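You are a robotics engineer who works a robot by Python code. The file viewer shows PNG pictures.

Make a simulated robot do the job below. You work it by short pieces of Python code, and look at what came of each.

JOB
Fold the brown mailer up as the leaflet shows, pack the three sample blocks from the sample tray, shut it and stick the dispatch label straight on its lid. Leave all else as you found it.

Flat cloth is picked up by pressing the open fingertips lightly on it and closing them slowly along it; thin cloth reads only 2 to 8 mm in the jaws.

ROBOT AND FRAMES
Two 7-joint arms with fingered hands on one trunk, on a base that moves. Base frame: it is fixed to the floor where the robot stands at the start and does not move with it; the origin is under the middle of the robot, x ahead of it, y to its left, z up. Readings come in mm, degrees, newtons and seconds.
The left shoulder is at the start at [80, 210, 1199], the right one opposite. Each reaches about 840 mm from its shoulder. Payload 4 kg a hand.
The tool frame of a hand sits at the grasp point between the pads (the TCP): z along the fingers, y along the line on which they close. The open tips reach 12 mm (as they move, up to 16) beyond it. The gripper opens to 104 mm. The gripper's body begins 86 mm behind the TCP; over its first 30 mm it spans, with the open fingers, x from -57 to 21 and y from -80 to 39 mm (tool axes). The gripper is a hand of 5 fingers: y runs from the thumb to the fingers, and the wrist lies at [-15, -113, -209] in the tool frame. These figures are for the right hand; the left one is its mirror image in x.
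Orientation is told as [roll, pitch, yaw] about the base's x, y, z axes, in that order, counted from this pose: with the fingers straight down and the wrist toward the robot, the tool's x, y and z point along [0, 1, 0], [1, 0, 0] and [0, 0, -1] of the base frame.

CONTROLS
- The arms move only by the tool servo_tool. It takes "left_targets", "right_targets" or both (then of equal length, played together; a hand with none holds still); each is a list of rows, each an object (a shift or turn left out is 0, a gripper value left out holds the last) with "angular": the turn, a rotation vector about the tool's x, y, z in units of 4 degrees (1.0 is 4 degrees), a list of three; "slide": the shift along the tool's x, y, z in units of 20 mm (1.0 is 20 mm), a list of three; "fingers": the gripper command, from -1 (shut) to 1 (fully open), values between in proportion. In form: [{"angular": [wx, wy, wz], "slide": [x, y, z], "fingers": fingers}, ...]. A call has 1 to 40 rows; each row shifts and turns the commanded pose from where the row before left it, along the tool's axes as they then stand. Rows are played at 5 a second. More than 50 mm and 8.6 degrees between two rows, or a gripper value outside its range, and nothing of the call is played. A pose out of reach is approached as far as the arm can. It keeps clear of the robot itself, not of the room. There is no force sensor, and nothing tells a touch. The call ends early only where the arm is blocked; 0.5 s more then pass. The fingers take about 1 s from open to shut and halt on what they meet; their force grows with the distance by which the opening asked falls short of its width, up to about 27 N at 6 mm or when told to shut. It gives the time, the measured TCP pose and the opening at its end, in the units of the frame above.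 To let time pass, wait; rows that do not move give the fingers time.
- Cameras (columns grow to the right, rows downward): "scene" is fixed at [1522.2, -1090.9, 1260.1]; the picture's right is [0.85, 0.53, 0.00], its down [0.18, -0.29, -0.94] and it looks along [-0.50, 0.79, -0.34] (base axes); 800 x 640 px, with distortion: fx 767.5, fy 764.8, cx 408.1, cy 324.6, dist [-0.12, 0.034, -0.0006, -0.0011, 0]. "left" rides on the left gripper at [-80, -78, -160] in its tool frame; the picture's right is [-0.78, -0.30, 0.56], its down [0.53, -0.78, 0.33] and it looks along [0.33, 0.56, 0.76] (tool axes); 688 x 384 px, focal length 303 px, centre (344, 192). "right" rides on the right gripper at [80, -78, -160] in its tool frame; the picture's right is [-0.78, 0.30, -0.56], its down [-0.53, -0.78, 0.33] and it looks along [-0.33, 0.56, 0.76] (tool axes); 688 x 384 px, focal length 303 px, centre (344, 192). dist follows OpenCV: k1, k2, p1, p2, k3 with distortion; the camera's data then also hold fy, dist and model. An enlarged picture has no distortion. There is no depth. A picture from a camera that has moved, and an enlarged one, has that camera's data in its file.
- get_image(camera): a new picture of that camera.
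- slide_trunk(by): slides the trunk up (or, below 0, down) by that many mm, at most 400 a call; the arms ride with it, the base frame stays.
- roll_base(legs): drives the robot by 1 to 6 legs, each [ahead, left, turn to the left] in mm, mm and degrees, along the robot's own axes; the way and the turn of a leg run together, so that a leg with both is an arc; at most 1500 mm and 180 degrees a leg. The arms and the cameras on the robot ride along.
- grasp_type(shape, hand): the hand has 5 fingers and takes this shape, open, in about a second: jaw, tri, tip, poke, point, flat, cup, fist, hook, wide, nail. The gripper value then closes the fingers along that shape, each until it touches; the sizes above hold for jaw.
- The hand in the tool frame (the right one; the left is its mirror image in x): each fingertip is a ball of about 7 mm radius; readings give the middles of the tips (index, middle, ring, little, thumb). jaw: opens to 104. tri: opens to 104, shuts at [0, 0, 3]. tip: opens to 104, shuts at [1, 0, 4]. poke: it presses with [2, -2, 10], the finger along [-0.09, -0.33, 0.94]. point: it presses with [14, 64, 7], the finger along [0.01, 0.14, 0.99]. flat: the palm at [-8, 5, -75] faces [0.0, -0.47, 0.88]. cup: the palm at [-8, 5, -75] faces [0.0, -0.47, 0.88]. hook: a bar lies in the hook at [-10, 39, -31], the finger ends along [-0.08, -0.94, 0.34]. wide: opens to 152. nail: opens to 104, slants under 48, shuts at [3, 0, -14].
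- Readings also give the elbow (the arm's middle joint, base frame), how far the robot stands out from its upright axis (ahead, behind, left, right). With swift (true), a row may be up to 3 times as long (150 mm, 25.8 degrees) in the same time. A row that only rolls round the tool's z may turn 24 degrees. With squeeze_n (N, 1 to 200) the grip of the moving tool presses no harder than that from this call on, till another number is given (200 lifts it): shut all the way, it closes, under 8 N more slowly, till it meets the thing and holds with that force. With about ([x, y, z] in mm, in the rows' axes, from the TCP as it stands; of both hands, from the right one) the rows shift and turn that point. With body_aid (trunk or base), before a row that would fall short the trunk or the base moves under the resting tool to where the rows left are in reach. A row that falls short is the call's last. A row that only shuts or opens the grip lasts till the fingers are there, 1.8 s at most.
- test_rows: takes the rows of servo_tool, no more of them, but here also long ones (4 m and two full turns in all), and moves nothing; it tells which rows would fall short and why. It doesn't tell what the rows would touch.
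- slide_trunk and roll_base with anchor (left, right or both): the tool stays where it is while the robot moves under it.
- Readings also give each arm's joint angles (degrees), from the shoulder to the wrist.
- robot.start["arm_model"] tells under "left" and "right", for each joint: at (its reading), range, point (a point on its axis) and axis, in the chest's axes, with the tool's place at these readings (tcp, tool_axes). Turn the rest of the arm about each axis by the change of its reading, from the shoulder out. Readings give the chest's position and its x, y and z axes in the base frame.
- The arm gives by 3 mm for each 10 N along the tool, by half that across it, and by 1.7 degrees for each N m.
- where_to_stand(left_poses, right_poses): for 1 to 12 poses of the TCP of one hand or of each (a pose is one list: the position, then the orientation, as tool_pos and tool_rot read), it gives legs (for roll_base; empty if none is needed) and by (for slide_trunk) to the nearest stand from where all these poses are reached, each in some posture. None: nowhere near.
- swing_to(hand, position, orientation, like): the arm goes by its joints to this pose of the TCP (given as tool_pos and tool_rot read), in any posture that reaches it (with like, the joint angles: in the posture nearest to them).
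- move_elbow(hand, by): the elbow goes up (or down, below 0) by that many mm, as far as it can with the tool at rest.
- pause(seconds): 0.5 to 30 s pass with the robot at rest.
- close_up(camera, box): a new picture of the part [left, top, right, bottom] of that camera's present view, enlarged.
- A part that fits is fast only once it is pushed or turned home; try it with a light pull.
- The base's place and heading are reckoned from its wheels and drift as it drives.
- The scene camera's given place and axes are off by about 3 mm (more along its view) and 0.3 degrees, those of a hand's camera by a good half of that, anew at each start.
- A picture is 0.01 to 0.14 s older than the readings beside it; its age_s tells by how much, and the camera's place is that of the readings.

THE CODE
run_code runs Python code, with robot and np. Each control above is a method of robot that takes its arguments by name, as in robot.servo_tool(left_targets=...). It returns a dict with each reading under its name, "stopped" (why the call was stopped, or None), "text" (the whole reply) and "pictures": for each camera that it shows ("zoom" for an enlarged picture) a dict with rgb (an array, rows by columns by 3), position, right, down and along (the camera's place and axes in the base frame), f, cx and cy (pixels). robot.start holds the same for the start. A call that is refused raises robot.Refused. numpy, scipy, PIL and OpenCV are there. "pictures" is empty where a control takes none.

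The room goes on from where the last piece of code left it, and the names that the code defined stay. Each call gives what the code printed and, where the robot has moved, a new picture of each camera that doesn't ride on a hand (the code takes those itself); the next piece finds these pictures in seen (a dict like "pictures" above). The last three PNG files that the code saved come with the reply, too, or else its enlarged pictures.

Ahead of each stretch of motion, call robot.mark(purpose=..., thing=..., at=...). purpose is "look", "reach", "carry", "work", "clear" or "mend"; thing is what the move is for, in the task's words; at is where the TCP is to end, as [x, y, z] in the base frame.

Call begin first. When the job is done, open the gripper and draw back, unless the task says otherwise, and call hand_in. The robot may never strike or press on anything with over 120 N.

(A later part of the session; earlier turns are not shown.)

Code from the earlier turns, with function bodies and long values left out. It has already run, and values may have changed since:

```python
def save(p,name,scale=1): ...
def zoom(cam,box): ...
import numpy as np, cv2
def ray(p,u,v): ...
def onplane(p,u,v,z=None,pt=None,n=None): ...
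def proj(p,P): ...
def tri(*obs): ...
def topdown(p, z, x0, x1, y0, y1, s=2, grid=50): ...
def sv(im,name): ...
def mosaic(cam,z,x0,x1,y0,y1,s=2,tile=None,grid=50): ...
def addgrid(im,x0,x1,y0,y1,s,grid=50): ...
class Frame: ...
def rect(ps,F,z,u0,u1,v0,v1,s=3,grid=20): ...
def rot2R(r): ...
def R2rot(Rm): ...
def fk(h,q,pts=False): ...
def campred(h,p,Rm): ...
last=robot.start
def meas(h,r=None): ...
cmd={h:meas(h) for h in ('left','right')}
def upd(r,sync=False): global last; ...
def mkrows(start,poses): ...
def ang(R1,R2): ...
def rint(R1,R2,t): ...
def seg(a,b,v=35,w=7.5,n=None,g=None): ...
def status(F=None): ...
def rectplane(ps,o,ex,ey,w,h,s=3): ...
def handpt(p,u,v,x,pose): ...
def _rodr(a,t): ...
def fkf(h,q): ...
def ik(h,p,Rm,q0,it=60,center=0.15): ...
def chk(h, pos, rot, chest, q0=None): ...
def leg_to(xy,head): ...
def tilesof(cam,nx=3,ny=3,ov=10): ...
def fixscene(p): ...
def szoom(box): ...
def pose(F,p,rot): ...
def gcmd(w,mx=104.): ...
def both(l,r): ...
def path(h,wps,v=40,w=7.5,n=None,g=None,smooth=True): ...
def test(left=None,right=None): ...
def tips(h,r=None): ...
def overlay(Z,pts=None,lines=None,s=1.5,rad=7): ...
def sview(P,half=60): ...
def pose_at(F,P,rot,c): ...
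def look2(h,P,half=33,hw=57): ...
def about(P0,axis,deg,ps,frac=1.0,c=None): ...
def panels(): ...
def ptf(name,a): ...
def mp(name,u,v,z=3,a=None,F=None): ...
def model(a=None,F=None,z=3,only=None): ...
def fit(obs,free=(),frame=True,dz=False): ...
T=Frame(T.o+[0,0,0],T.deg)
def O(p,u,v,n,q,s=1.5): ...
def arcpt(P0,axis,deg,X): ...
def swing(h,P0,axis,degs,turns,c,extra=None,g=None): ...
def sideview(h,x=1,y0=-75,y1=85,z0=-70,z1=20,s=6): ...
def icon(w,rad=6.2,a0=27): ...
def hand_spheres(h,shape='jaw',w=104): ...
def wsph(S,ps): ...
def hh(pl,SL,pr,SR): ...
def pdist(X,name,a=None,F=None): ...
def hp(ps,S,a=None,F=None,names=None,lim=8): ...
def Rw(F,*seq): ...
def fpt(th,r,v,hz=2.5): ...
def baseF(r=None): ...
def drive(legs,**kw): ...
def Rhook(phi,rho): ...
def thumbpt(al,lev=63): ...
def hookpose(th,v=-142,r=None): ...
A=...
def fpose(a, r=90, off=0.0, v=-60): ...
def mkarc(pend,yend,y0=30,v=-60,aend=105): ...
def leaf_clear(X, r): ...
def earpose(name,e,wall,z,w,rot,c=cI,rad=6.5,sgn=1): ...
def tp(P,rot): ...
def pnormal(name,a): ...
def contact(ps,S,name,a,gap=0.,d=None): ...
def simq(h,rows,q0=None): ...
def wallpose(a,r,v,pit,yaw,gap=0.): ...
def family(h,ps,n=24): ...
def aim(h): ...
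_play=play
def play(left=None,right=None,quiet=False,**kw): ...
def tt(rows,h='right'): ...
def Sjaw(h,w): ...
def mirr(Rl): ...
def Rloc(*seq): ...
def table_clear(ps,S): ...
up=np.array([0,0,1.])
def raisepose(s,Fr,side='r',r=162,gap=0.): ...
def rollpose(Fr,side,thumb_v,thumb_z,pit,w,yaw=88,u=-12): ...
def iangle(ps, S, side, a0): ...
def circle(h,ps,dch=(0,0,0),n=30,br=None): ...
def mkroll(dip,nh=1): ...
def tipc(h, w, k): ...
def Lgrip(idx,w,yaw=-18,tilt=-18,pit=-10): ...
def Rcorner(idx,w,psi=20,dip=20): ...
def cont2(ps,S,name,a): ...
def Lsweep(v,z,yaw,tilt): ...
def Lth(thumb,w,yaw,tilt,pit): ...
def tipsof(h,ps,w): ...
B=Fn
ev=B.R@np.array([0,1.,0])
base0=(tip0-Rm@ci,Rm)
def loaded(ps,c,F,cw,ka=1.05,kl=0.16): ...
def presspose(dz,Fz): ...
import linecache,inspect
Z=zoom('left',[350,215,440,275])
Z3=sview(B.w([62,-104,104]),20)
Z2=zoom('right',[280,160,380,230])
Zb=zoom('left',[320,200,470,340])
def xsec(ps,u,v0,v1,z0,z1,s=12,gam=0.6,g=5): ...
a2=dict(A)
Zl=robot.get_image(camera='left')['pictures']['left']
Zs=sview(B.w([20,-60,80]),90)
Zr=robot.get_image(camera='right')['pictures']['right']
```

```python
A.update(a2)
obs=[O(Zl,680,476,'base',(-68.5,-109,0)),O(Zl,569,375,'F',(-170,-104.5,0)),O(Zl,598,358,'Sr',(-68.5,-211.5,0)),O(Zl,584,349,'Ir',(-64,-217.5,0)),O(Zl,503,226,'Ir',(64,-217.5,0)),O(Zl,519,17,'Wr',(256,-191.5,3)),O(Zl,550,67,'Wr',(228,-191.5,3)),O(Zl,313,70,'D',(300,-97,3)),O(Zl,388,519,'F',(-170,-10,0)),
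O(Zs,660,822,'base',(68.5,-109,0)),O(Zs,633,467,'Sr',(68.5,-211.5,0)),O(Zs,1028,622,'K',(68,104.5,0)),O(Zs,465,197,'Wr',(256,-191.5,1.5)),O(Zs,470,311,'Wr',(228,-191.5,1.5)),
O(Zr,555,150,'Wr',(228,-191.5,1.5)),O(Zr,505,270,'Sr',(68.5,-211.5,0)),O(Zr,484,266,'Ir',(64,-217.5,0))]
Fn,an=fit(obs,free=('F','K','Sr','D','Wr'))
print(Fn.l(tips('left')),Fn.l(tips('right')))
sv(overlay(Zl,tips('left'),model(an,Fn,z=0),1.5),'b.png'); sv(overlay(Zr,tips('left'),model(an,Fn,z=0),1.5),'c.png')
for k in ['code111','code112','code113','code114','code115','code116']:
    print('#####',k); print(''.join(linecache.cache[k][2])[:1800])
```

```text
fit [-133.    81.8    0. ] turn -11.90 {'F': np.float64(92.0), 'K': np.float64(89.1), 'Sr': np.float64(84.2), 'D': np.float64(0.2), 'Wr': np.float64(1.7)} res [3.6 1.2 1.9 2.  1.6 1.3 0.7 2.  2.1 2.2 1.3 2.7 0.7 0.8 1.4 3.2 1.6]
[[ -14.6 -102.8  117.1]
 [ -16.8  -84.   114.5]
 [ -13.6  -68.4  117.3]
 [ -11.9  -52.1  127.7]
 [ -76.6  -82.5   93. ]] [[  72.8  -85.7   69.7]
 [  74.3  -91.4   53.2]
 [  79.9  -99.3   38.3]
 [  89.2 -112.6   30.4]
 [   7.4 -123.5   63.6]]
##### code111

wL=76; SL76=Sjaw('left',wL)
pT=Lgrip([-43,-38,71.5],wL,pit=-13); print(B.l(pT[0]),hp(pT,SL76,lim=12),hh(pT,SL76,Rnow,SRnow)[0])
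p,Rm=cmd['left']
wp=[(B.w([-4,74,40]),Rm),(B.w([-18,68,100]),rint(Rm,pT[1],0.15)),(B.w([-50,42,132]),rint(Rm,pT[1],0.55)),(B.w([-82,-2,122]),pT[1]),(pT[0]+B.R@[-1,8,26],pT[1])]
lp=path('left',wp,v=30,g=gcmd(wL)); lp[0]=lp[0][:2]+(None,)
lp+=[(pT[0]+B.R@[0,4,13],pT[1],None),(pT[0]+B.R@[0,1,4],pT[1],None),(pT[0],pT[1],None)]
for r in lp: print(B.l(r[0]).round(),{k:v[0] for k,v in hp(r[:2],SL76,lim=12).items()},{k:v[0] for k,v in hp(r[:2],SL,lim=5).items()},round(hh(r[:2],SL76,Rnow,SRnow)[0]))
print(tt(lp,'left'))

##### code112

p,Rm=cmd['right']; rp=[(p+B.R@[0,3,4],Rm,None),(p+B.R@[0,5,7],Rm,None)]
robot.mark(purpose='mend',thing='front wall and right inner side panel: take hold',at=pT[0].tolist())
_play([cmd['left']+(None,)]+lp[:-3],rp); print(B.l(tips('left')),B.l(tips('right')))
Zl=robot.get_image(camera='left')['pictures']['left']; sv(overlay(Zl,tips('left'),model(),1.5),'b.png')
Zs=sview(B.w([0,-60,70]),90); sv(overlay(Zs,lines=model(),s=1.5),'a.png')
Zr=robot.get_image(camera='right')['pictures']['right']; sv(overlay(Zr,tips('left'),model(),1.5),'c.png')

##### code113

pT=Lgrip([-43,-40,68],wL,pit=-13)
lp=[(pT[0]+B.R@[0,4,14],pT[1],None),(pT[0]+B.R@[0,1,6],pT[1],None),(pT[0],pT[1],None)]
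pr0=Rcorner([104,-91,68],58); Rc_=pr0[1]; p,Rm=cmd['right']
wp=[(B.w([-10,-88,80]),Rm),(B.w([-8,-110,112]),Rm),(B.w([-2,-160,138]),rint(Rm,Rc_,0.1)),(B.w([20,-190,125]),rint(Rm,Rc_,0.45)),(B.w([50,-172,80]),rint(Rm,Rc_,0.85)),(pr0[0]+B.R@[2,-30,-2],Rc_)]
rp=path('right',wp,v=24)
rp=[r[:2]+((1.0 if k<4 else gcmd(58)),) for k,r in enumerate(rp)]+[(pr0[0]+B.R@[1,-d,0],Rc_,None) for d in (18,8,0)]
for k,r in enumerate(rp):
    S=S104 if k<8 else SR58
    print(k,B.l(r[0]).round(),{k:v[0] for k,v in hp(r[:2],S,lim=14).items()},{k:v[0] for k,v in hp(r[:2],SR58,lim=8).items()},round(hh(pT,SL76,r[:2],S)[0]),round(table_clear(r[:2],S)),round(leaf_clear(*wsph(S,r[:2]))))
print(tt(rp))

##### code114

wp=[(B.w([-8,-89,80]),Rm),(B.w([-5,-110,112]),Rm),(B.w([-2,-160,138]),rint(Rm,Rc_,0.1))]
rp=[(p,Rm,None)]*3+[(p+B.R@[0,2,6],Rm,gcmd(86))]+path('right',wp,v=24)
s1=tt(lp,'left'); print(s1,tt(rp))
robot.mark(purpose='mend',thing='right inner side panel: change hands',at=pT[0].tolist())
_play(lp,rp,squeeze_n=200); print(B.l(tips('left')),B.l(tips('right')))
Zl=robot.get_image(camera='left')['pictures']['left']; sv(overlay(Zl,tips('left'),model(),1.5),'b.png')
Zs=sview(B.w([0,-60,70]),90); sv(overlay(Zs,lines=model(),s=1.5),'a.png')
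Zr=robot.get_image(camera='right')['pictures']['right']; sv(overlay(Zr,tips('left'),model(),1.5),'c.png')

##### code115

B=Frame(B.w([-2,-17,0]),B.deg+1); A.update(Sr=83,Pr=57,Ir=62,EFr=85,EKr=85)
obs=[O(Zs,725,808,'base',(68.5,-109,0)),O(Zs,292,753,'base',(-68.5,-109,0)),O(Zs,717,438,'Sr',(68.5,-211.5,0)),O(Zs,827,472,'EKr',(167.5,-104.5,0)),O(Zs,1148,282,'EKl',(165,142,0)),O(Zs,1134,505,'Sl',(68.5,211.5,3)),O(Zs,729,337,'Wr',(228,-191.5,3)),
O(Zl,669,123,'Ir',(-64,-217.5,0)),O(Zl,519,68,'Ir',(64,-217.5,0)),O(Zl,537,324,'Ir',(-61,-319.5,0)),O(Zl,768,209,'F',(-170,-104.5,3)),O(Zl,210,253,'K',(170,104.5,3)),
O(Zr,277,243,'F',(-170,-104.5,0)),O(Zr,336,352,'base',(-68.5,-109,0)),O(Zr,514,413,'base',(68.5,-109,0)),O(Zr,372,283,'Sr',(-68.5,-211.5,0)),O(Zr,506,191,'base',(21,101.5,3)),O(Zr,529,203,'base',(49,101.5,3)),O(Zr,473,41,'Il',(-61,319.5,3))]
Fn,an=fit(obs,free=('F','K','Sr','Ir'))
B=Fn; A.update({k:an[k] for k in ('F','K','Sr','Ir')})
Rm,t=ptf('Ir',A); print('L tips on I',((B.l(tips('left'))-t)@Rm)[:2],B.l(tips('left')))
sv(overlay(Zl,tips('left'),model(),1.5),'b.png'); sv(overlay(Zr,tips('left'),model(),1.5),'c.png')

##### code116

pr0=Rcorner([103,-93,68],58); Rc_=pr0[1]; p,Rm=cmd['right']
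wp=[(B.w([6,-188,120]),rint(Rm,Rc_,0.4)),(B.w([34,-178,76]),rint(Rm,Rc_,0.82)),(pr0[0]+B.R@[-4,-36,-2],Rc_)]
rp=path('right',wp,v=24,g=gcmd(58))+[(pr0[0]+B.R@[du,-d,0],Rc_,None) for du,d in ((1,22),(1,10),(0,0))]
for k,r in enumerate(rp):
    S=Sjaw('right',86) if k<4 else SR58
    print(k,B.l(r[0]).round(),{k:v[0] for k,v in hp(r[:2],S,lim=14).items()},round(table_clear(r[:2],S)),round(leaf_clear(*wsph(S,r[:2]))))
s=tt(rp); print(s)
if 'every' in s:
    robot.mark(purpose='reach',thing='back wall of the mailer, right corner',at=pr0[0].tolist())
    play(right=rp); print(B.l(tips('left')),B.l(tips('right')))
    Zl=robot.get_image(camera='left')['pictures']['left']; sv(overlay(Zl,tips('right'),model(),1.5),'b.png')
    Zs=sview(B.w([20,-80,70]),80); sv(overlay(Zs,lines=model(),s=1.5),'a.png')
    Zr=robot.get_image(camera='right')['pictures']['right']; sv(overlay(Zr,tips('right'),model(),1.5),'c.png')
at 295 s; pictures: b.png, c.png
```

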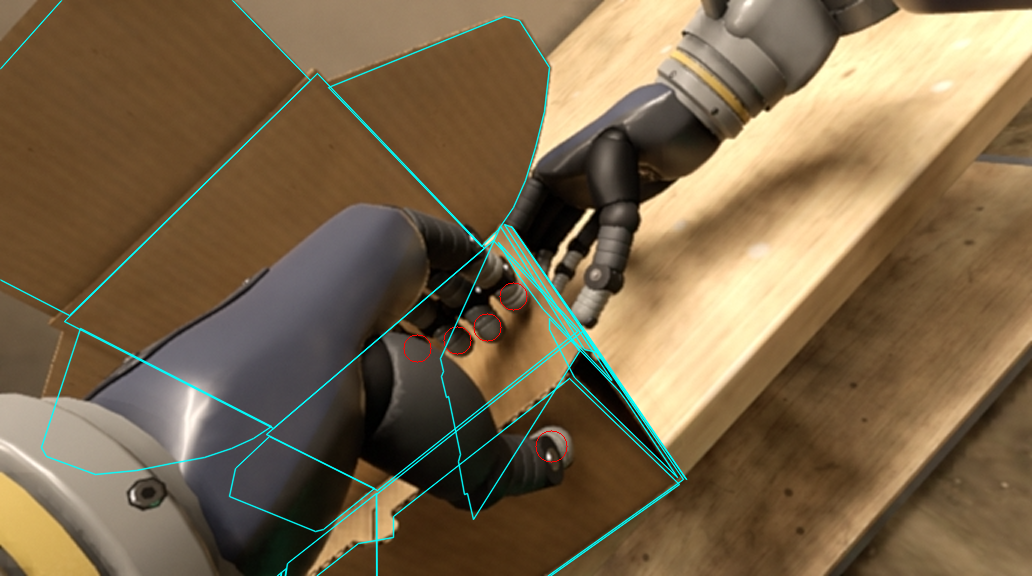

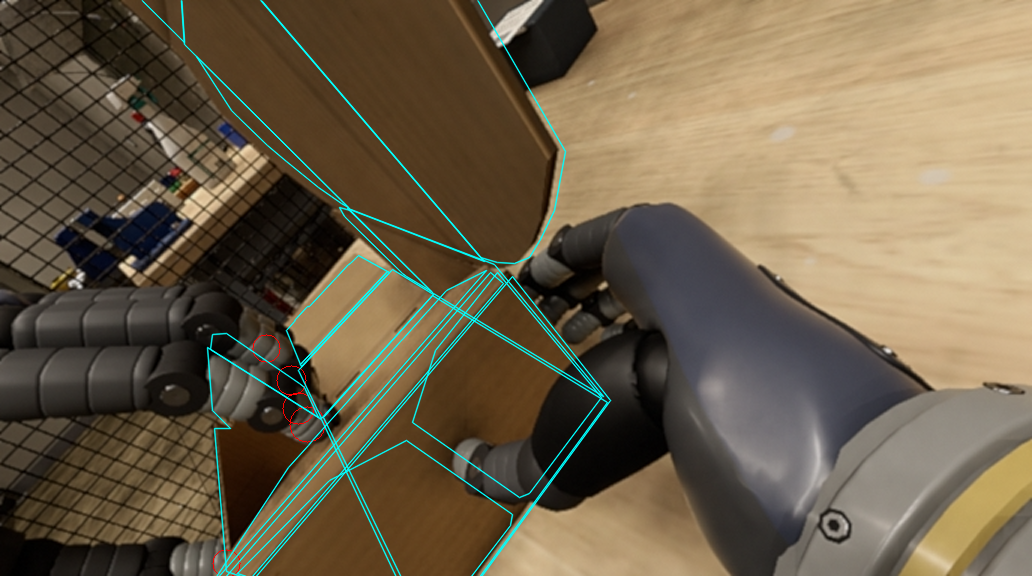

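```python
base0w=base0
B=Fn; A.update(an); eu=B.R@np.array([1.,0,0]); ev=B.R@np.array([0,1.,0])
cwL=np.array([15,-113,-209.]); cwR=np.array([-15,-113,-209.])
print(tipsof('left',base0,48))
# left: from the press to a pinch on the front wall
lp=[presspose(2,8),(base0[0]+up*2-eu*1,base0[1],None)]
for f,w in ((0.2,48),(0.4,44),(0.6,38),(0.8,31),(0.93,25),(1,22)):
    ps=Lth([-79.5,-86+f*72,95-11*f**2],w,-13*(1-f),-3*(1-f),-21+18*f); lp.append(ps+(gcmd(w),))
Lp=(B.w([-66.7,-14,86.5]),B.R@Rloc(('y',-3)))
lp+=[(Lp[0]-eu*1.5,Lp[1],gcmd(10)),Lp+(-1,)]
af=dict(A); af.update(F=89,Pr=40,Ir=85)
ws=[48,48,48,44,38,31,25,22,10,3]
for r,w in zip(lp,ws): print(tipsof('left',r,w),{k:v[0] for k,v in hp(r[:2],Sjaw('left',w),af,lim=8).items()})
print(tt(lp,'left'))
def Rpinch(thv,z,w,u=6,yaw=90,pit=0,h='right',Fr=None):
    Rl=Rloc(('y',pit),('z',yaw)); sg=-1
    if h=='left': Rl=mirr(Rl); sg=1
    Fr=Fr or B; Rm=Fr.R@Rl; return (Fr.w([u,sg*thv,z])-Rm@tipc(h,w,4),Rm)
p,Rc_=cmd['right']; top=Rpinch(131,128,44); Rt=top[1]
print(B.l(p),B.l(top[0]),ang(Rc_,Rt))
wp=[(p+eu*7-ev*6,Rc_),(p+eu*10-ev*40,Rc_),(B.w([32,-178,76]),rint(Rc_,Rt,0.18)),(B.w([6,-184,122]),rint(Rc_,Rt,0.6)),(B.w([3,-150,140]),rint(Rc_,Rt,0.9)),(top[0]+up*6-ev*8,Rt),top]
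rp=path('right',wp,v=26)
ak=dict(af); ak['K']=84
for k,r in enumerate(rp):
    S=Sjaw('right',58 if k<5 else 44)
    print(k,B.l(r[0]).round(),{k:v[0] for k,v in hp(r[:2],S,ak,lim=14).items()},{k:v[0] for k,v in hp(r[:2],S,af,lim=10).items()},round(hh(Lp,Sjaw('left',3),r[:2],S)[0]),round(table_clear(r[:2],S)),round(leaf_clear(*wsph(S,r[:2]))))
print(tt(rp))
for q,e,P in simq('right',rp)[::3]: print(q.round(),round(e,1))
```

```text
[array([ -15.3, -107.6,  119.5]), array([-71.7, -89.5,  97.1])]
[array([ -18.6, -105.6,  110.5]), array([-75.5, -87.3,  89.7])] {'F': -2.2, 'Sr': 6.4, 'Pr': 2.2, 'Ir': -2.4}
[array([ -16.3, -107.6,  121.5]), array([-72.7, -89.5,  99.1])] {'F': -5.1, 'EFr': 6.4, 'Pr': 7.7, 'Ir': 1.9}
[array([-21.2, -87.6, 113.2]), array([-79.5, -71.6,  94.6])] {'F': 1.8}
[array([-23.4, -70.5, 107. ]), array([-79.5, -57.2,  93.2])] {'F': 1.8}
[array([-28. , -53.3, 100.1]), array([-79.5, -42.8,  91. ])] {'F': 1.8}
[array([-34.1, -36.4,  92.8]), array([-79.5, -28.4,  88. ])] {'F': 1.9}
[array([-39.7, -25.7,  88. ]), array([-79.5, -19. ,  85.5])] {'F': 1.9}
[array([-42.5, -20. ,  85.4]), array([-79.5, -14. ,  84. ])] {'F': 2.0}
[array([-56.1, -20. ,  84.1]), array([-81.1, -14. ,  83.3])] {'F': 3.5}
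[array([-58.1, -20. ,  83.9]), array([-76.1, -14. ,  83.5])] {'F': -1.5}
every row is in reach
[  42.3 -105.9   65.4] [   6.  -101.   130.5] 91.23896245788987
0 [  51. -128.   65.] {'K': -0.4, 'EKr': 0.5, 'Sr': 7.5} {'K': 5.4, 'EKr': 6.6, 'Sr': 7.5} 126 26 74
1 [  50. -150.   67.] {'Sr': 10.3} {} 145 29 58
2 [  41. -164.   71.] {} {} 148 38 55
3 [  32. -178.   76.] {} {} 148 48 56
4 [  27. -179.   85.] {'Wr': 9.5} {} 141 61 64
5 [  22. -180.   94.] {'Wr': -1.6} {'Wr': -2.9} 137 72 75
6 [  17. -181.  103.] {'Wr': -4.8} {'Wr': -8.6} 132 83 88
7 [  12. -183.  111.] {'Wr': -5.1} {'Wr': -8.1} 129 95 102
8 [   7. -184.  120.] {'Wr': -2.7} {'Wr': -13.2} 126 105 118
9 [   5. -177.  126.] {'Wr': -7.0} {'Wr': -12.9} 116 111 137
10 [   5. -168.  131.] {'Wr': 0.5} {'Wr': -15.1} 105 117 157
11 [   4. -159.  135.] {'Wr': 9.4} {'Wr': -7.6} 92 122 179
12 [   3. -149.  140.] {} {'Wr': 1.1} 79 128 203
13 [   5. -124.  138.] {} {'D': 7.7, 'Wr': 4.4} 54 127 230
14 [   6. -101.  130.] {} {'D': 7.6, 'Wr': 7.6} 34 120 251
every row is in reach
[  22.   19.   -2.   64. -105.   85.  162.] 0.0
[  40.   23.  -20.   68. -103.   93.  153.] 0.0
[ 55.  32. -49.  78. -96.  90. 148.] 0.0
[ 63.  48. -74.  88. -87.  79. 143.] 0.0
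[ 57.  65. -85.  95. -85.  68. 141.] 0.0
at 295 s; pictures: scene
```

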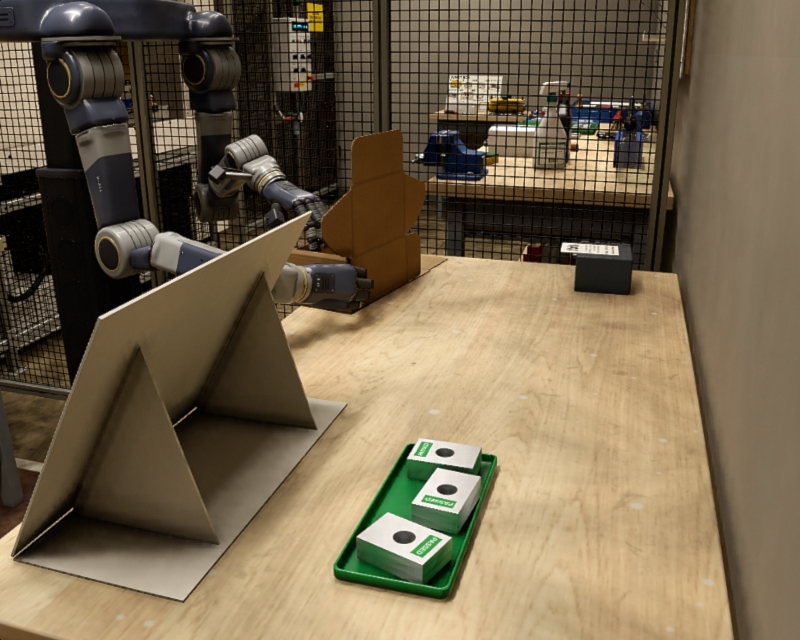

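```python
top=Rpinch(131,126,44,u=-2); Rt=top[1]
wp=[(p+eu*9-ev*6,Rc_),(p+eu*11-ev*36,Rc_),(B.w([22,-174,68]),rint(Rc_,Rt,0.14)),(B.w([-14,-178,88]),rint(Rc_,Rt,0.48)),(B.w([-20,-165,122]),rint(Rc_,Rt,0.85)),(B.w([-10,-135,136]),Rt),top]
rp=path('right',wp,v=26)
for k,r in enumerate(rp):
    S=Sjaw('right',58 if k<5 else 44)
    print(k,B.l(r[0]).round(),{k:v[0] for k,v in hp(r[:2],S,ak,lim=14).items()},{k:v[0] for k,v in hp(r[:2],S,af,lim=12).items()},round(hh(Lp,Sjaw('left',3),r[:2],S)[0]),round(table_clear(r[:2],S)),round(leaf_clear(*wsph(S,r[:2]))))
dn=[Rpinch(124,106,44,u=-2)+(None,),Rpinch(117,92,44,u=-2)+(None,),Rpinch(116,65,36,u=-2)+(None,),Rpinch(116,38,22,u=-2)+(None,),Rpinch(117,36,9,u=-2)+(None,)]
for r,w in zip(dn,(44,44,36,22,9)): print(tipsof('right',r,w),hp(r[:2],Sjaw('right',w),dict(A,F=90,K=90,Sr=90,Pr=60,Ir=120),lim=8),round(hh(Lp,Sjaw('left',3),r[:2],Sjaw('right',w))[0]))
print(tt(rp+dn))
for q,e,P in simq('right',rp+dn)[::3]: print(q.round(),round(e,1),B.l(P[3]).round())
```

```text
0 [  52. -126.   65.] {'K': 0.4, 'EKr': 1.9, 'Sr': 9.5} {'K': 6.6, 'EKr': 8.1, 'Sr': 9.5} 124 26 75
1 [  47. -148.   66.] {'Sr': 7.2} {'Sr': 7.2} 143 28 60
2 [  30. -165.   67.] {} {} 143 34 60
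3 [  18. -174.   70.] {} {} 139 42 66
4 [  10. -175.   75.] {} {} 132 51 76
5 [   1. -176.   79.] {'Wr': 13.8} {'Wr': 5.5} 128 58 87
6 [  -7. -177.   84.] {} {'Wr': 6.3} 123 65 100
7 [ -14. -178.   89.] {} {'Wr': 4.2} 119 72 115
8 [ -15. -175.   96.] {'Wr': 9.5} {'Wr': -1.2} 112 81 129
9 [ -17. -172.  103.] {'Wr': 11.7} {'Wr': -3.0} 107 89 145
10 [ -18. -169.  110.] {} {'Wr': 3.5} 101 96 163
11 [ -19. -167.  118.] {} {'Wr': 11.1} 92 104 182
12 [ -18. -159.  125.] {'Sr': 14.0, 'Pr': 12.3, 'Ir': 13.7} {} 79 113 203
13 [ -13. -144.  132.] {'Pr': 11.3, 'Ir': 10.8} {'Pr': 11.3, 'Ir': 10.8} 61 121 226
14 [  -8. -124.  134.] {} {} 46 123 245
15 [  -2. -101.  128.] {'Pr': 13.8} {} 29 118 256
[array([ -8. , -65. , 105.5]), array([  -2., -124.,  106.])] {'Sr': (7.4, [0, -30, 2])} 24
[array([ -8. , -58. ,  91.5]), array([  -2., -117.,   92.])] {'EFr': (5.3, [0, -30, 2]), 'EKr': (6.5, [0, -30, 2]), 'Sr': (0.4, [0, -30, 2]), 'Pr': (4.5, [0, -33, -6]), 'Ir': (5.6, [0, -30, 2])} 19
[array([ -8. , -65. ,  64.5]), array([  -2., -116.,   65.])] {'EFr': (2.6, [0, -26, 2]), 'EKr': (4.1, [0, -26, 2]), 'Sr': (-0.6, [0, -26, 2]), 'Ir': (4.6, [0, -26, 2])} 22
[array([ -8. , -79. ,  37.5]), array([  -2., -116.,   38.])] {'EFr': (2.6, [0, -19, 2]), 'EKr': (4.1, [0, -19, 2]), 'Sr': (-0.6, [0, -19, 2]), 'Pr': (7.8, [-38, 4, -92]), 'Ir': (4.6, [0, -19, 2])} 28
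[array([ -8. , -93. ,  35.5]), array([  -2., -117.,   36.])] {'EFr': (3.6, [0, -12, 2]), 'EKr': (3.7, [-11, 12, 4]), 'Sr': (0.4, [0, -12, 2]), 'Pr': (3.9, [-38, 4, -92]), 'Ir': (1.5, [-11, 12, 4])} 35
every row is in reach
[  21.   19.   -2.   64. -105.   85.  162.] 0.0 [-254. -316.  137.]
[  40.   20.  -19.   71. -105.   94.  153.] 0.0 [-262. -347.  138.]
[  56.   24.  -45.   81. -102.   93.  146.] 0.0 [-264. -389.  147.]
[ 65.  38. -70.  91. -95.  84. 142.] 0.0 [-241. -456.  186.]
[ 62.  55. -83.  99. -92.  74. 141.] 0.0 [-193. -503.  253.]
[ 48.  63. -85.  97. -96.  67. 145.] 0.0 [-130. -474.  289.]
[  47.   54.  -88.   91. -103.   63.  140.] 0.0 [-146. -457.  250.]
at 295 s; pictures: scene
```

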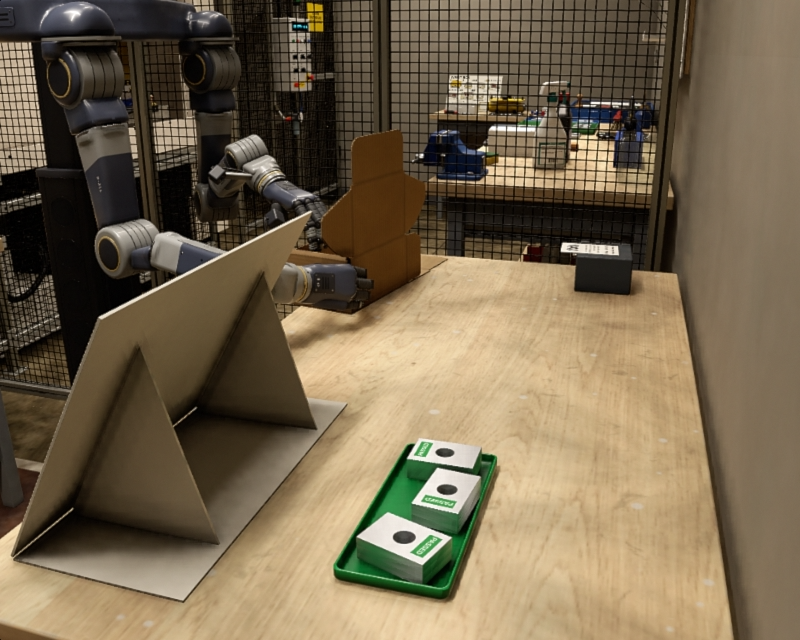

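```python
robot.mark(purpose='mend',thing='front wall of the mailer: take hold to steady the box',at=Lp[0].tolist())
_play(left=lp); print(B.l(tips('left')),B.l(tips('right')))
Zl=robot.get_image(camera='left')['pictures']['left']; sv(overlay(Zl,tips('left'),model(af,z=0),1.5),'b.png')
c=proj(Zl,B.w([-64,-104,70]))[0]; Zb=zoom('left',[c[0]-110,c[1]-62,c[0]+110,c[1]+62]); sv(xsec([Zb,Zl],-64,-135,-50,-10,125,6,g=10),'c.png')
Zs=sview(B.w([20,-60,80]),90); sv(overlay(Zs,lines=model(af,z=0),s=1.2),'a.png')
```

```text
left tcp [-65.4 -15.6  92.2] err [ 1.3 -1.6  5.7] aerr 1.0 w 11.3 jaw q [-10.   4. -29. 116. -15. -83.  24.] elb [-412.  121.  128.]
right tcp [  41.5 -106.2   64.3] err [-0.8 -0.3 -1.1] aerr 0.3 w 57.7 jaw q [  17.   16.    1.   68. -106.   83.  164.] elb [-261. -307.  134.]
[[-59.5 -20.2  89.4]
 [-54.9  -4.8  91.6]
 [-52.   12.2  92.8]
 [-50.5  27.8 104.6]
 [-71.6 -15.7  93.1]] [[  70.8  -84.4   68.8]
 [  73.4  -89.8   52.4]
 [  78.9  -97.8   37.5]
 [  88.2 -111.    29.6]
 [   7.9 -120.8   63.2]]
at 298 s; pictures: scene, b.png, c.png, a.png
```

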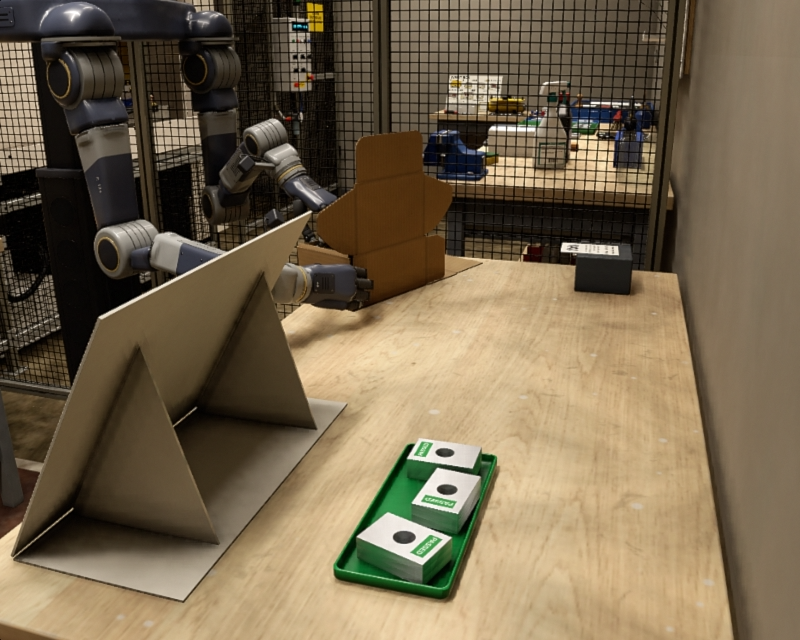

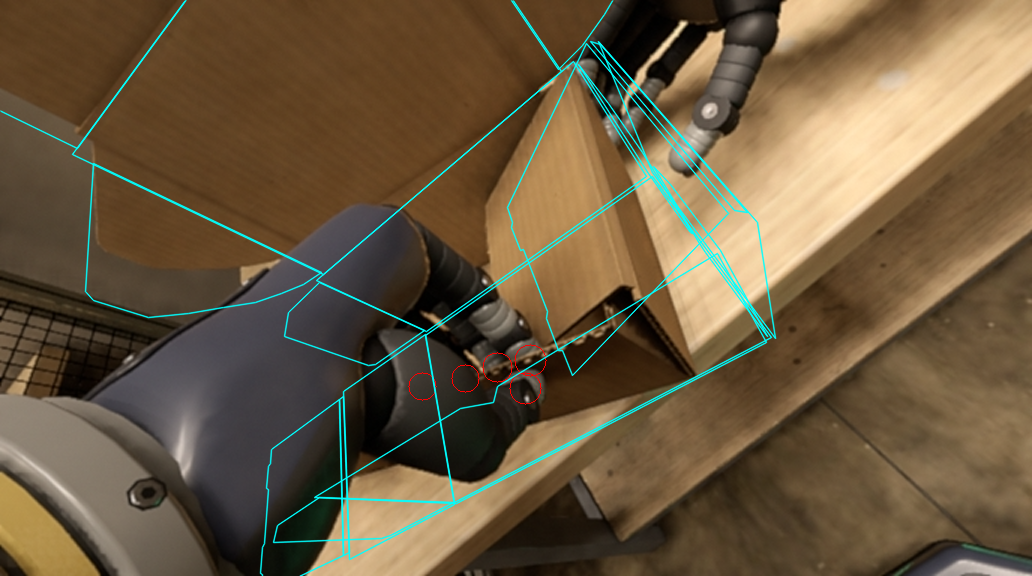

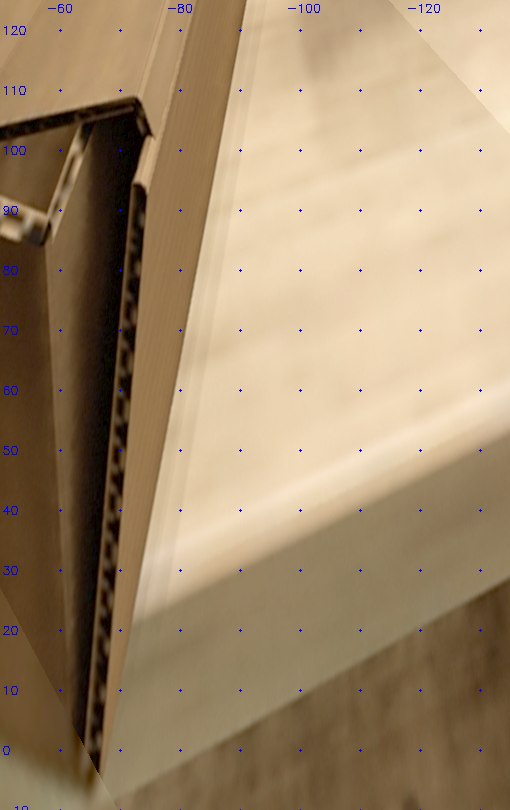

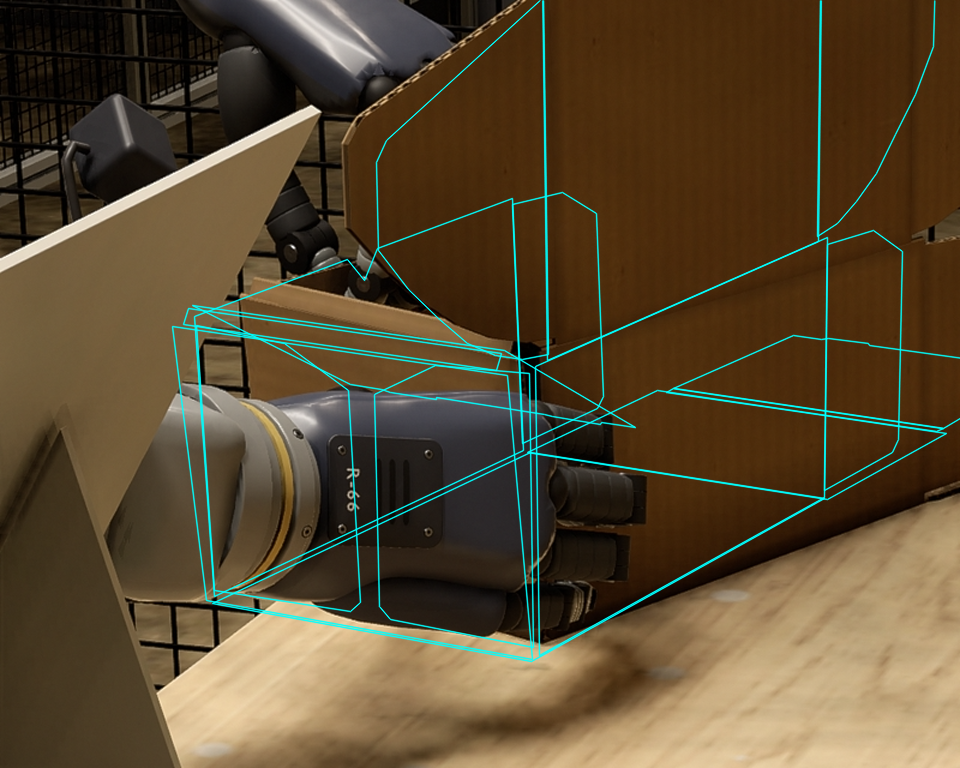

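```python
Zz=zoom('left',[270,170,450,290]); save(Zz,'b.png',1.5)
Zr=robot.get_image(camera='right')['pictures']['right']; save(Zr,'c.png',1.5)
Zs=sview(B.w([40,20,110]),110); save(Zs,'a.png',1.5)
print(last['left_fingertips'])
```

```text
[[-4.6, 5.7, 3.2], [10.8, 10.4, 1.2], [27.8, 13.3, 0.0], [43.3, 15.5, -11.8], [-0.2, -6.2, -1.3]]
at 298 s; pictures: b.png, c.png, a.png
```

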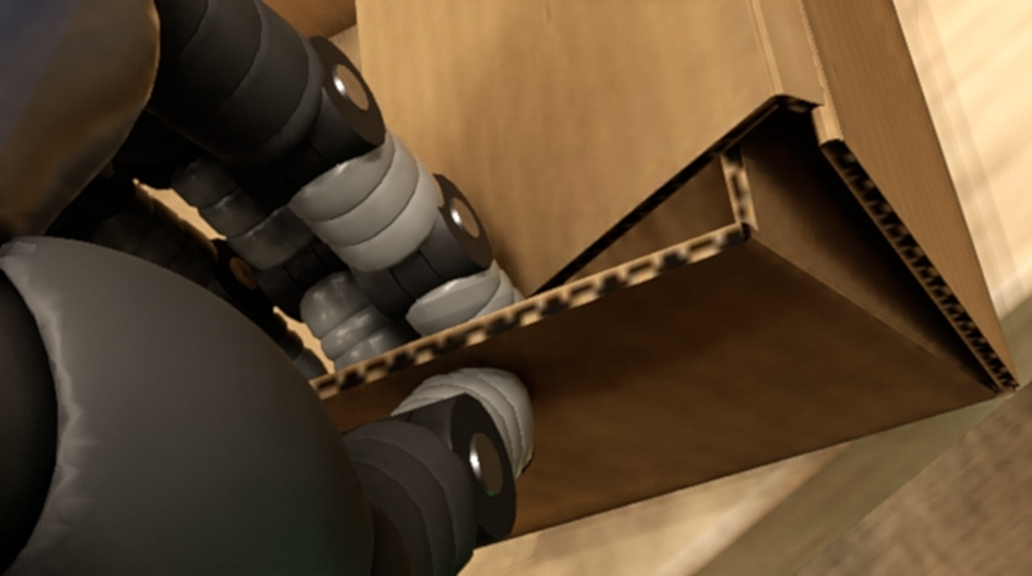

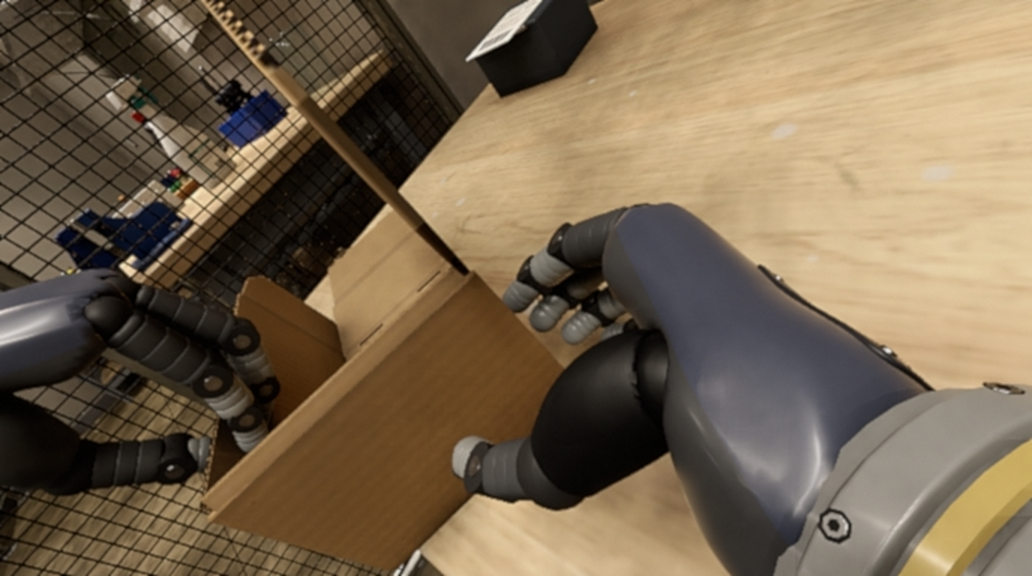

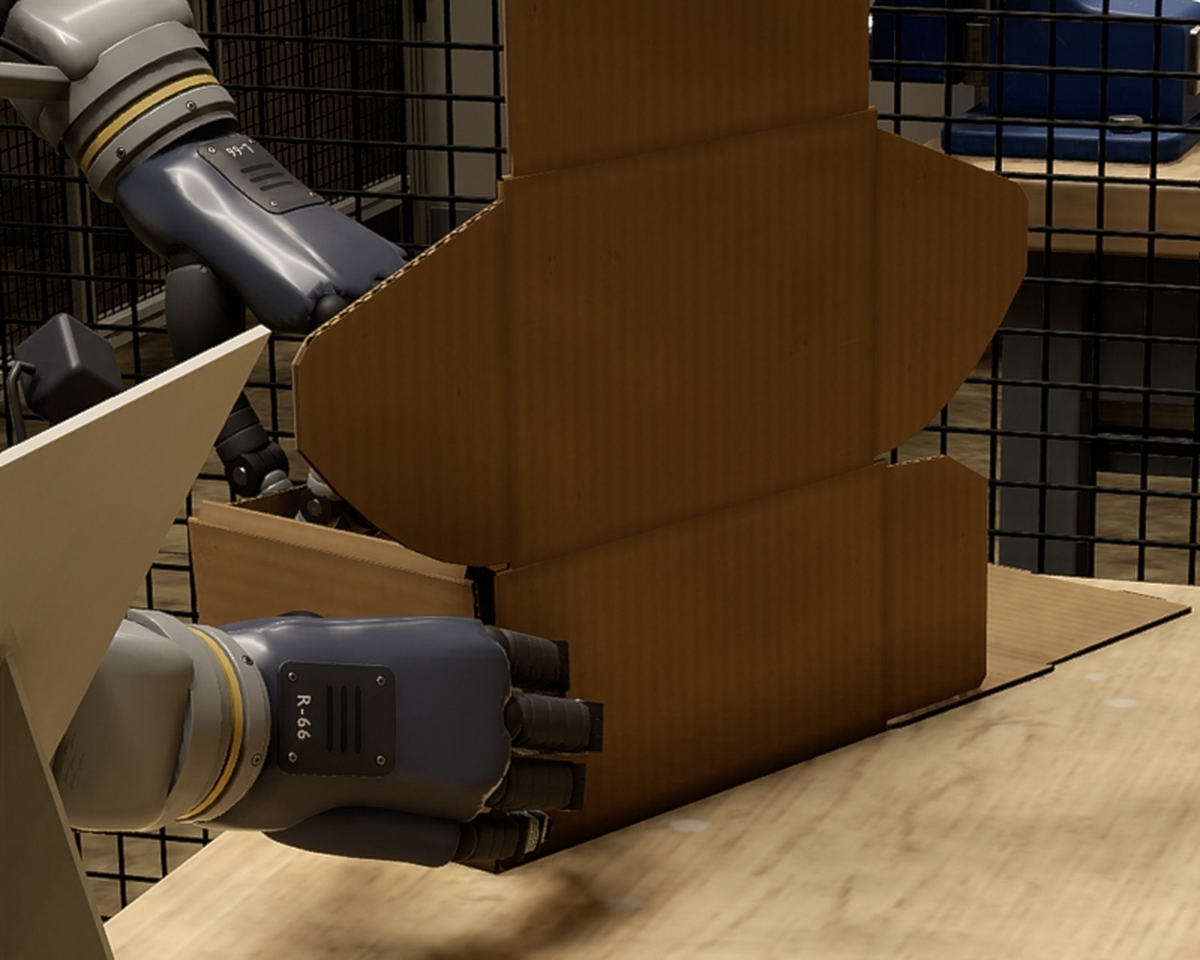

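```python
Bold=B; B=Frame(B.w([25,20,0]),B.deg-14); A.update(af); A.update(F=75,K=84)
obs=[O(Zz,751,234,'F',(-170,-104.5,0)),O(Zz,841,143,'Sr',(-68.5,-211.5,0)),O(Zz,777,96,'Ir',(-64,-217.5,0)),O(Zz,1016,388,'base',(-68.5,-109,1)),O(Zl,91,141,'K',(170,97,3)),
O(Zs,497,873,'base',(68.5,-109,0)),O(Zs,886,727,'K',(68,104.5,0)),O(Zs,294,362,'Wr',(256,-191.5,1.5)),O(Zs,296,450,'Wr',(228,-191.5,1.5)),O(Zs,1029,205,'Wl',(256,191.5,0)),O(Zs,1026,275,'Wl',(228,191.5,0)),O(Zs,503,180,'D',(300,-97,0)),O(Zs,874,108,'D',(300,97,0)),O(Zs,472,584,'Sr',(68.5,-211.5,0)),O(Zs,190,519,'Sr',(-68.5,-211.5,0)),O(Zs,1191,609,'Il',(61,319.5,1.5)),O(Zs,1054,668,'Sl',(68.5,211.5,1.5)),
O(Zr,473,277,'Sr',(68.5,-211.5,0)),O(Zr,210,519,'Sr',(-68.5,-211.5,0)),O(Zr,388,573,'base',(-68.5,-109,1)),O(Zr,246,281,'EFl',(-165,142,1.5))]
Fn,an=fit(obs,free=('F','K','Sr','D','Wr','Wl'))
print(Fn.l(tips('left')),Fn.l(tips('right')), R2rot(Fn.R.T@meas('left')[1]))
sv(overlay(Zl,tips('left'),model(an,Fn,z=0),1.5),'b.png'); sv(overlay(Zr,tips('left'),model(an,Fn,z=0),1.5),'c.png')
```

```text
fit [-108.9  106.1    0. ] turn -23.08 {'F': np.float64(86.4), 'K': np.float64(87.9), 'Sr': np.float64(84.1), 'D': np.float64(5.3), 'Wr': np.float64(3.2), 'Wl': np.float64(1.3)} res [  3.2   0.8   2.5   2.8 125.5   2.6   0.9   0.9   0.8   3.    1.7   0.6   0.6   0.8   0.9   0.7   0.4   3.4   2.5   4.4   1.9]
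[[-67.1 -63.2  89.4]
 [-65.5 -47.2  91.6]
 [-66.  -29.9  92.8]
 [-67.6 -14.3 104.6]
 [-79.9 -61.1  93.1]] [[  73.2 -100.9   68.8]
 [  76.8 -105.7   52.4]
 [  83.8 -112.4   37.5]
 [  95.4 -123.6   29.6]
 [  18.5 -148.8   63.2]] [-0.5 -3.8 11. ]
at 298 s; pictures: b.png, c.png
```

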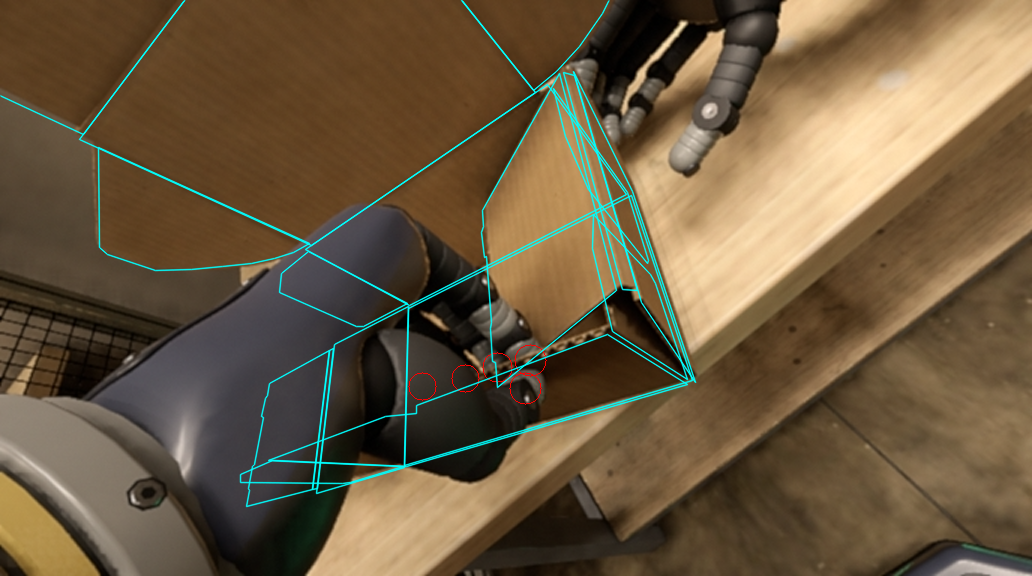

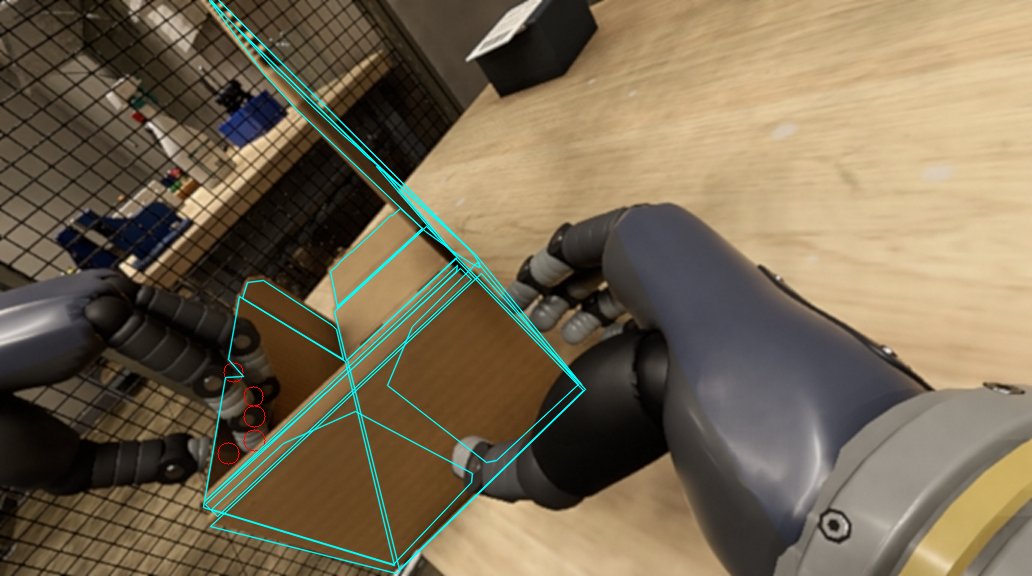

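```python
B=Fn; A.update(an); obs.pop(4)
Fn,an=fit(obs,free=('F','K','Sr','D','Wr','Wl')); B=Fn; A.update(an); eu=B.R@np.array([1.,0,0]); ev=B.R@np.array([0,1.,0])
p,Rc_=cmd['right']; uR=7
top=Rpinch(133,127,44,u=uR-4); Rt=top[1]; print(B.l(p),ang(Rc_,Rt),B.l(tips('left')))
wp=[(p+eu*5-ev*20,Rc_),(B.w([28,-172,68]),rint(Rc_,Rt,0.16)),(B.w([-18,-178,86]),rint(Rc_,Rt,0.5)),(B.w([-24,-168,120]),rint(Rc_,Rt,0.86)),(B.w([-10,-138,137]),Rt),top]
rp=path('right',wp,v=26); af=dict(A); ak=dict(A,K=82); Lm=meas('left'); SLp=Sjaw('left',3)
for k,r in enumerate(rp):
    S=Sjaw('right',58 if k<5 else 44)
    print(k,B.l(r[0]).round(),{k:v[0] for k,v in hp(r[:2],S,ak,lim=14).items()},{k:v[0] for k,v in hp(r[:2],S,af,lim=12).items()},round(hh(Lm,SLp,r[:2],S)[0]),round(table_clear(r[:2],S)),round(leaf_clear(*wsph(S,r[:2]))))
dn=[Rpinch(126,106,44,u=uR)+(None,),Rpinch(117,92,44,u=uR)+(None,),Rpinch(116,65,36,u=uR)+(None,),Rpinch(116,38,22,u=uR)+(None,),Rpinch(117,36,9,u=uR)+(None,)]
for r,w in zip(dn,(44,44,36,22,9)): print(tipsof('right',r,w),hp(r[:2],Sjaw('right',w),dict(A,K=86,Sr=90,Pr=60,Ir=120),lim=8,names=['K','D','Wr','F']),hh(Lm,SLp,r[:2],Sjaw('right',w)))
print(tt(rp+dn))
for q,e,P in simq('right',rp+dn)[::3]: print(q.round(),round(e,1),T.l(P[3]).round())
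```

```text
fit [-109.3  105.     0. ] turn -23.16 {'F': np.float64(86.4), 'K': np.float64(94.5), 'Sr': np.float64(84.7), 'D': np.float64(-6.9), 'Wr': np.float64(-0.8), 'Wl': np.float64(-2.3)} res [2.2 0.9 2.7 2.6 2.1 0.1 0.7 0.7 2.1 0.8 0.9 1.2 0.5 1.  0.8 0.7 3.3 2.5 4.7 2. ]
[  49.5 -126.3   65.4] 84.89870478078912 [[-67.  -62.1  89.4]
 [-65.5 -46.1  91.6]
 [-66.  -28.8  92.8]
 [-67.6 -13.3 104.6]
 [-79.8 -60.1  93.1]]
0 [  52. -149.   66.] {'K': 11.9, 'EKr': 10.4, 'Sr': 4.8} {'Sr': 4.8} 122 27 80
1 [  38. -163.   67.] {'Sr': 12.7} {} 123 33 85
2 [  24. -172.   69.] {} {} 114 41 95
3 [  13. -174.   74.] {'Wr': 11.3} {'Wr': 7.9} 103 50 110
4 [   1. -175.   78.] {} {'Wr': -5.4} 93 57 128
5 [ -10. -177.   83.] {} {'Wr': -2.3} 88 64 148
6 [ -18. -177.   89.] {} {'Wr': 0.1} 81 72 168
7 [ -20. -175.   97.] {} {'Wr': -7.7} 74 82 186
8 [ -21. -172.  105.] {} {'Wr': -0.2} 68 92 205
9 [ -23. -170.  113.] {} {'Wr': 8.5} 61 101 225
10 [ -23. -165.  122.] {} {} 52 110 247
11 [ -14. -147.  132.] {'Pr': 11.2, 'Ir': 11.3} {'Pr': 11.2, 'Ir': 11.3} 34 121 269
12 [  -6. -126.  134.] {} {} 22 124 282
13 [   3. -103.  129.] {} {'D': 4.0, 'T': 9.1, 'Wr': 4.4} 20 119 287
[array([  1. , -67. , 105.5]), array([   7., -126.,  106.])] {} (np.float64(21.074296040775504), array([ -6.,  27., -85.]), array([ 13.,  31., -79.]))
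[array([  1. , -58. ,  91.5]), array([   7., -117.,   92.])] {} (np.float64(18.38296516622224), array([ 10. ,  42.6, -33.2]), array([ 10. ,  37.8, -35. ]))
[array([  1. , -65. ,  64.5]), array([   7., -116.,   65.])] {} (np.float64(18.92920190641196), array([ 10. ,  42.6, -33.2]), array([ 11.5,  34.1, -57. ]))
[array([  1. , -79. ,  37.5]), array([   7., -116.,   38.])] {} (np.float64(17.694812062876338), array([-10. ,  34.3, -35. ]), array([  6.,  27., -85.]))
[array([  1. , -93. ,  35.5]), array([   7., -117.,   36.])] {} (np.float64(19.932753419561323), array([-10. ,  34.3, -35. ]), array([  6.,  27., -85.]))
every row is in reach
[  22.   17.   -1.   67. -106.   86.  162.] 0.0 [-456. -172.  134.]
[  34.   15.  -16.   81. -111.   93.  154.] 0.0 [-476. -182.  131.]
[  44.   14.  -33.   95. -117.   95.  148.] 0.0 [-488. -193.  131.]
[  52.   23.  -55.  105. -120.   92.  148.] 0.0 [-467. -241.  147.]
[  42.   41.  -64.  104. -121.   84.  154.] 0.0 [-394. -286.  193.]
[  35.   39.  -64.   94. -125.   77.  151.] 0.0 [-382. -264.  188.]
[  41.   32.  -68.   91. -128.   72.  143.] 0.0 [-419. -259.  168.]
at 298 s; pictures: scene
```

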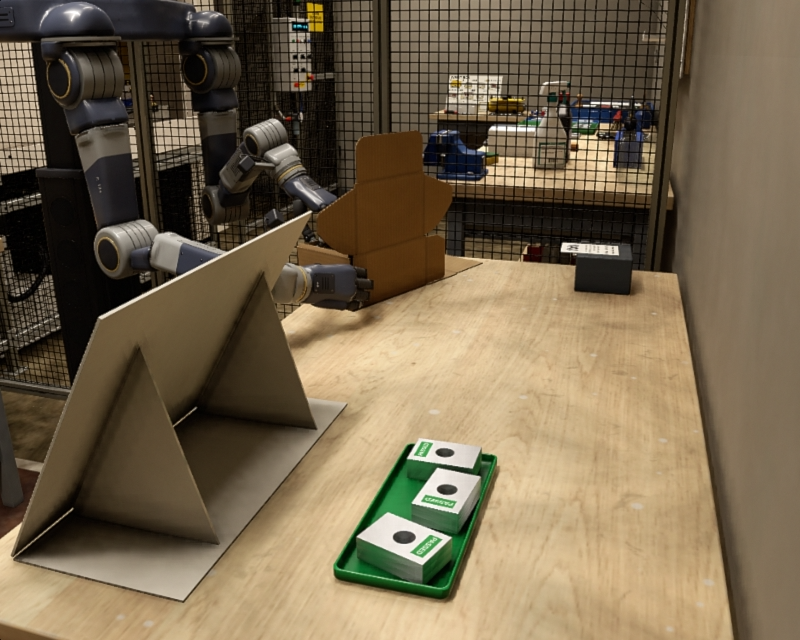

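```python
A.update(K=90,D=0,Wr=0,Wl=0)
top=Rpinch(133,124,44,u=1); Rt=top[1]
wp=[(p+eu*5-ev*4,Rc_),(p+eu*8-ev*26,Rc_),(B.w([22,-176,66]),rint(Rc_,Rt,0.16)),(B.w([-28,-180,82]),rint(Rc_,Rt,0.5)),(B.w([-30,-170,118]),rint(Rc_,Rt,0.88)),(B.w([-12,-140,137]),Rt),top]
rp=[(p+eu*3-ev*1,Rc_,None)]; c0=cmd['right']; cmd['right']=rp[0][:2]; rp+=path('right',wp[1:],v=26); cmd['right']=c0
rp=[r[:2]+(gcmd(44) if k>=5 else None,) for k,r in enumerate(rp)]
for k,r in enumerate(rp):
    S=Sjaw('right',58 if k<7 else 44)
    print(k,B.l(r[0]).round(),{k:v[0] for k,v in hp(r[:2],S,A,lim=12).items()},round(hh(Lm,SLp,r[:2],S)[0]))
s=tt(rp); print(s)
if 'every' in s:
    robot.mark(purpose='reach',thing='right double wall of the mailer',at=top[0].tolist())
    play(right=rp); print(B.l(tips('left')),B.l(tips('right')))
    Zl=robot.get_image(camera='left')['pictures']['left']; sv(overlay(Zl,tips('right'),model(z=0),1.5),'b.png')
    Zs=sview(B.w([20,-60,90]),90); sv(overlay(Zs,lines=model(z=0),s=1.5),'a.png')
    Zr=robot.get_image(camera='right')['pictures']['right']; sv(overlay(Zr,tips('left'),model(z=0),1.5),'c.png')
```

```text
0 [  53. -127.   65.] {'K': 3.4, 'EKr': 5.0, 'Sr': 7.3} 106
1 [  57. -151.   65.] {'Sr': 11.1} 127
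2 [  40. -164.   66.] {} 126
3 [  22. -176.   66.] {} 117
4 [  10. -177.   70.] {} 105
5 [  -3. -178.   74.] {'Wr': 5.1} 95
6 [ -15. -179.   78.] {'Wr': 9.3} 86
7 [ -27. -180.   82.] {} 83
8 [ -28. -178.   89.] {'Wr': 7.5} 77
9 [ -29. -176.   97.] {'Wr': 8.4} 71
10 [ -29. -174.  105.] {} 65
11 [ -30. -172.  113.] {} 57
12 [ -27. -164.  122.] {} 47
13 [ -16. -146.  133.] {} 32
14 [  -7. -125.  133.] {} 20
15 [   1. -103.  126.] {'D': 9.5, 'Wr': 9.5} 17
every row is in reach
left tcp [-73.2 -59.1  91.8] err [ 2.1 -1.7  5.3] aerr 0.8 w 10.1 jaw q [-10.   4. -29. 116. -15. -83.  24.] elb [-440.    8.  128.]
right tcp [  -1.9 -103.8  126.6] err [-2.9 -0.8  0.1] aerr 0.4 w 43.4 jaw q [   7.   26.  -19.  101. -142.   99.  140.] elb [-167. -369.  151.]
[[-66.7 -63.6  90.8]
 [-66.1 -47.3  90.6]
 [-64.9 -29.6  91.9]
 [-67.6 -13.6 104. ]
 [-78.2 -62.8  92.8]] [[  -7.8  -74.4  122.3]
 [   9.3  -74.6  122.4]
 [  26.2  -73.2  127.2]
 [  40.2  -71.4  138.9]
 [  -1.9 -132.6  123.2]]
at 301 s; pictures: scene, b.png, a.png, c.png
```

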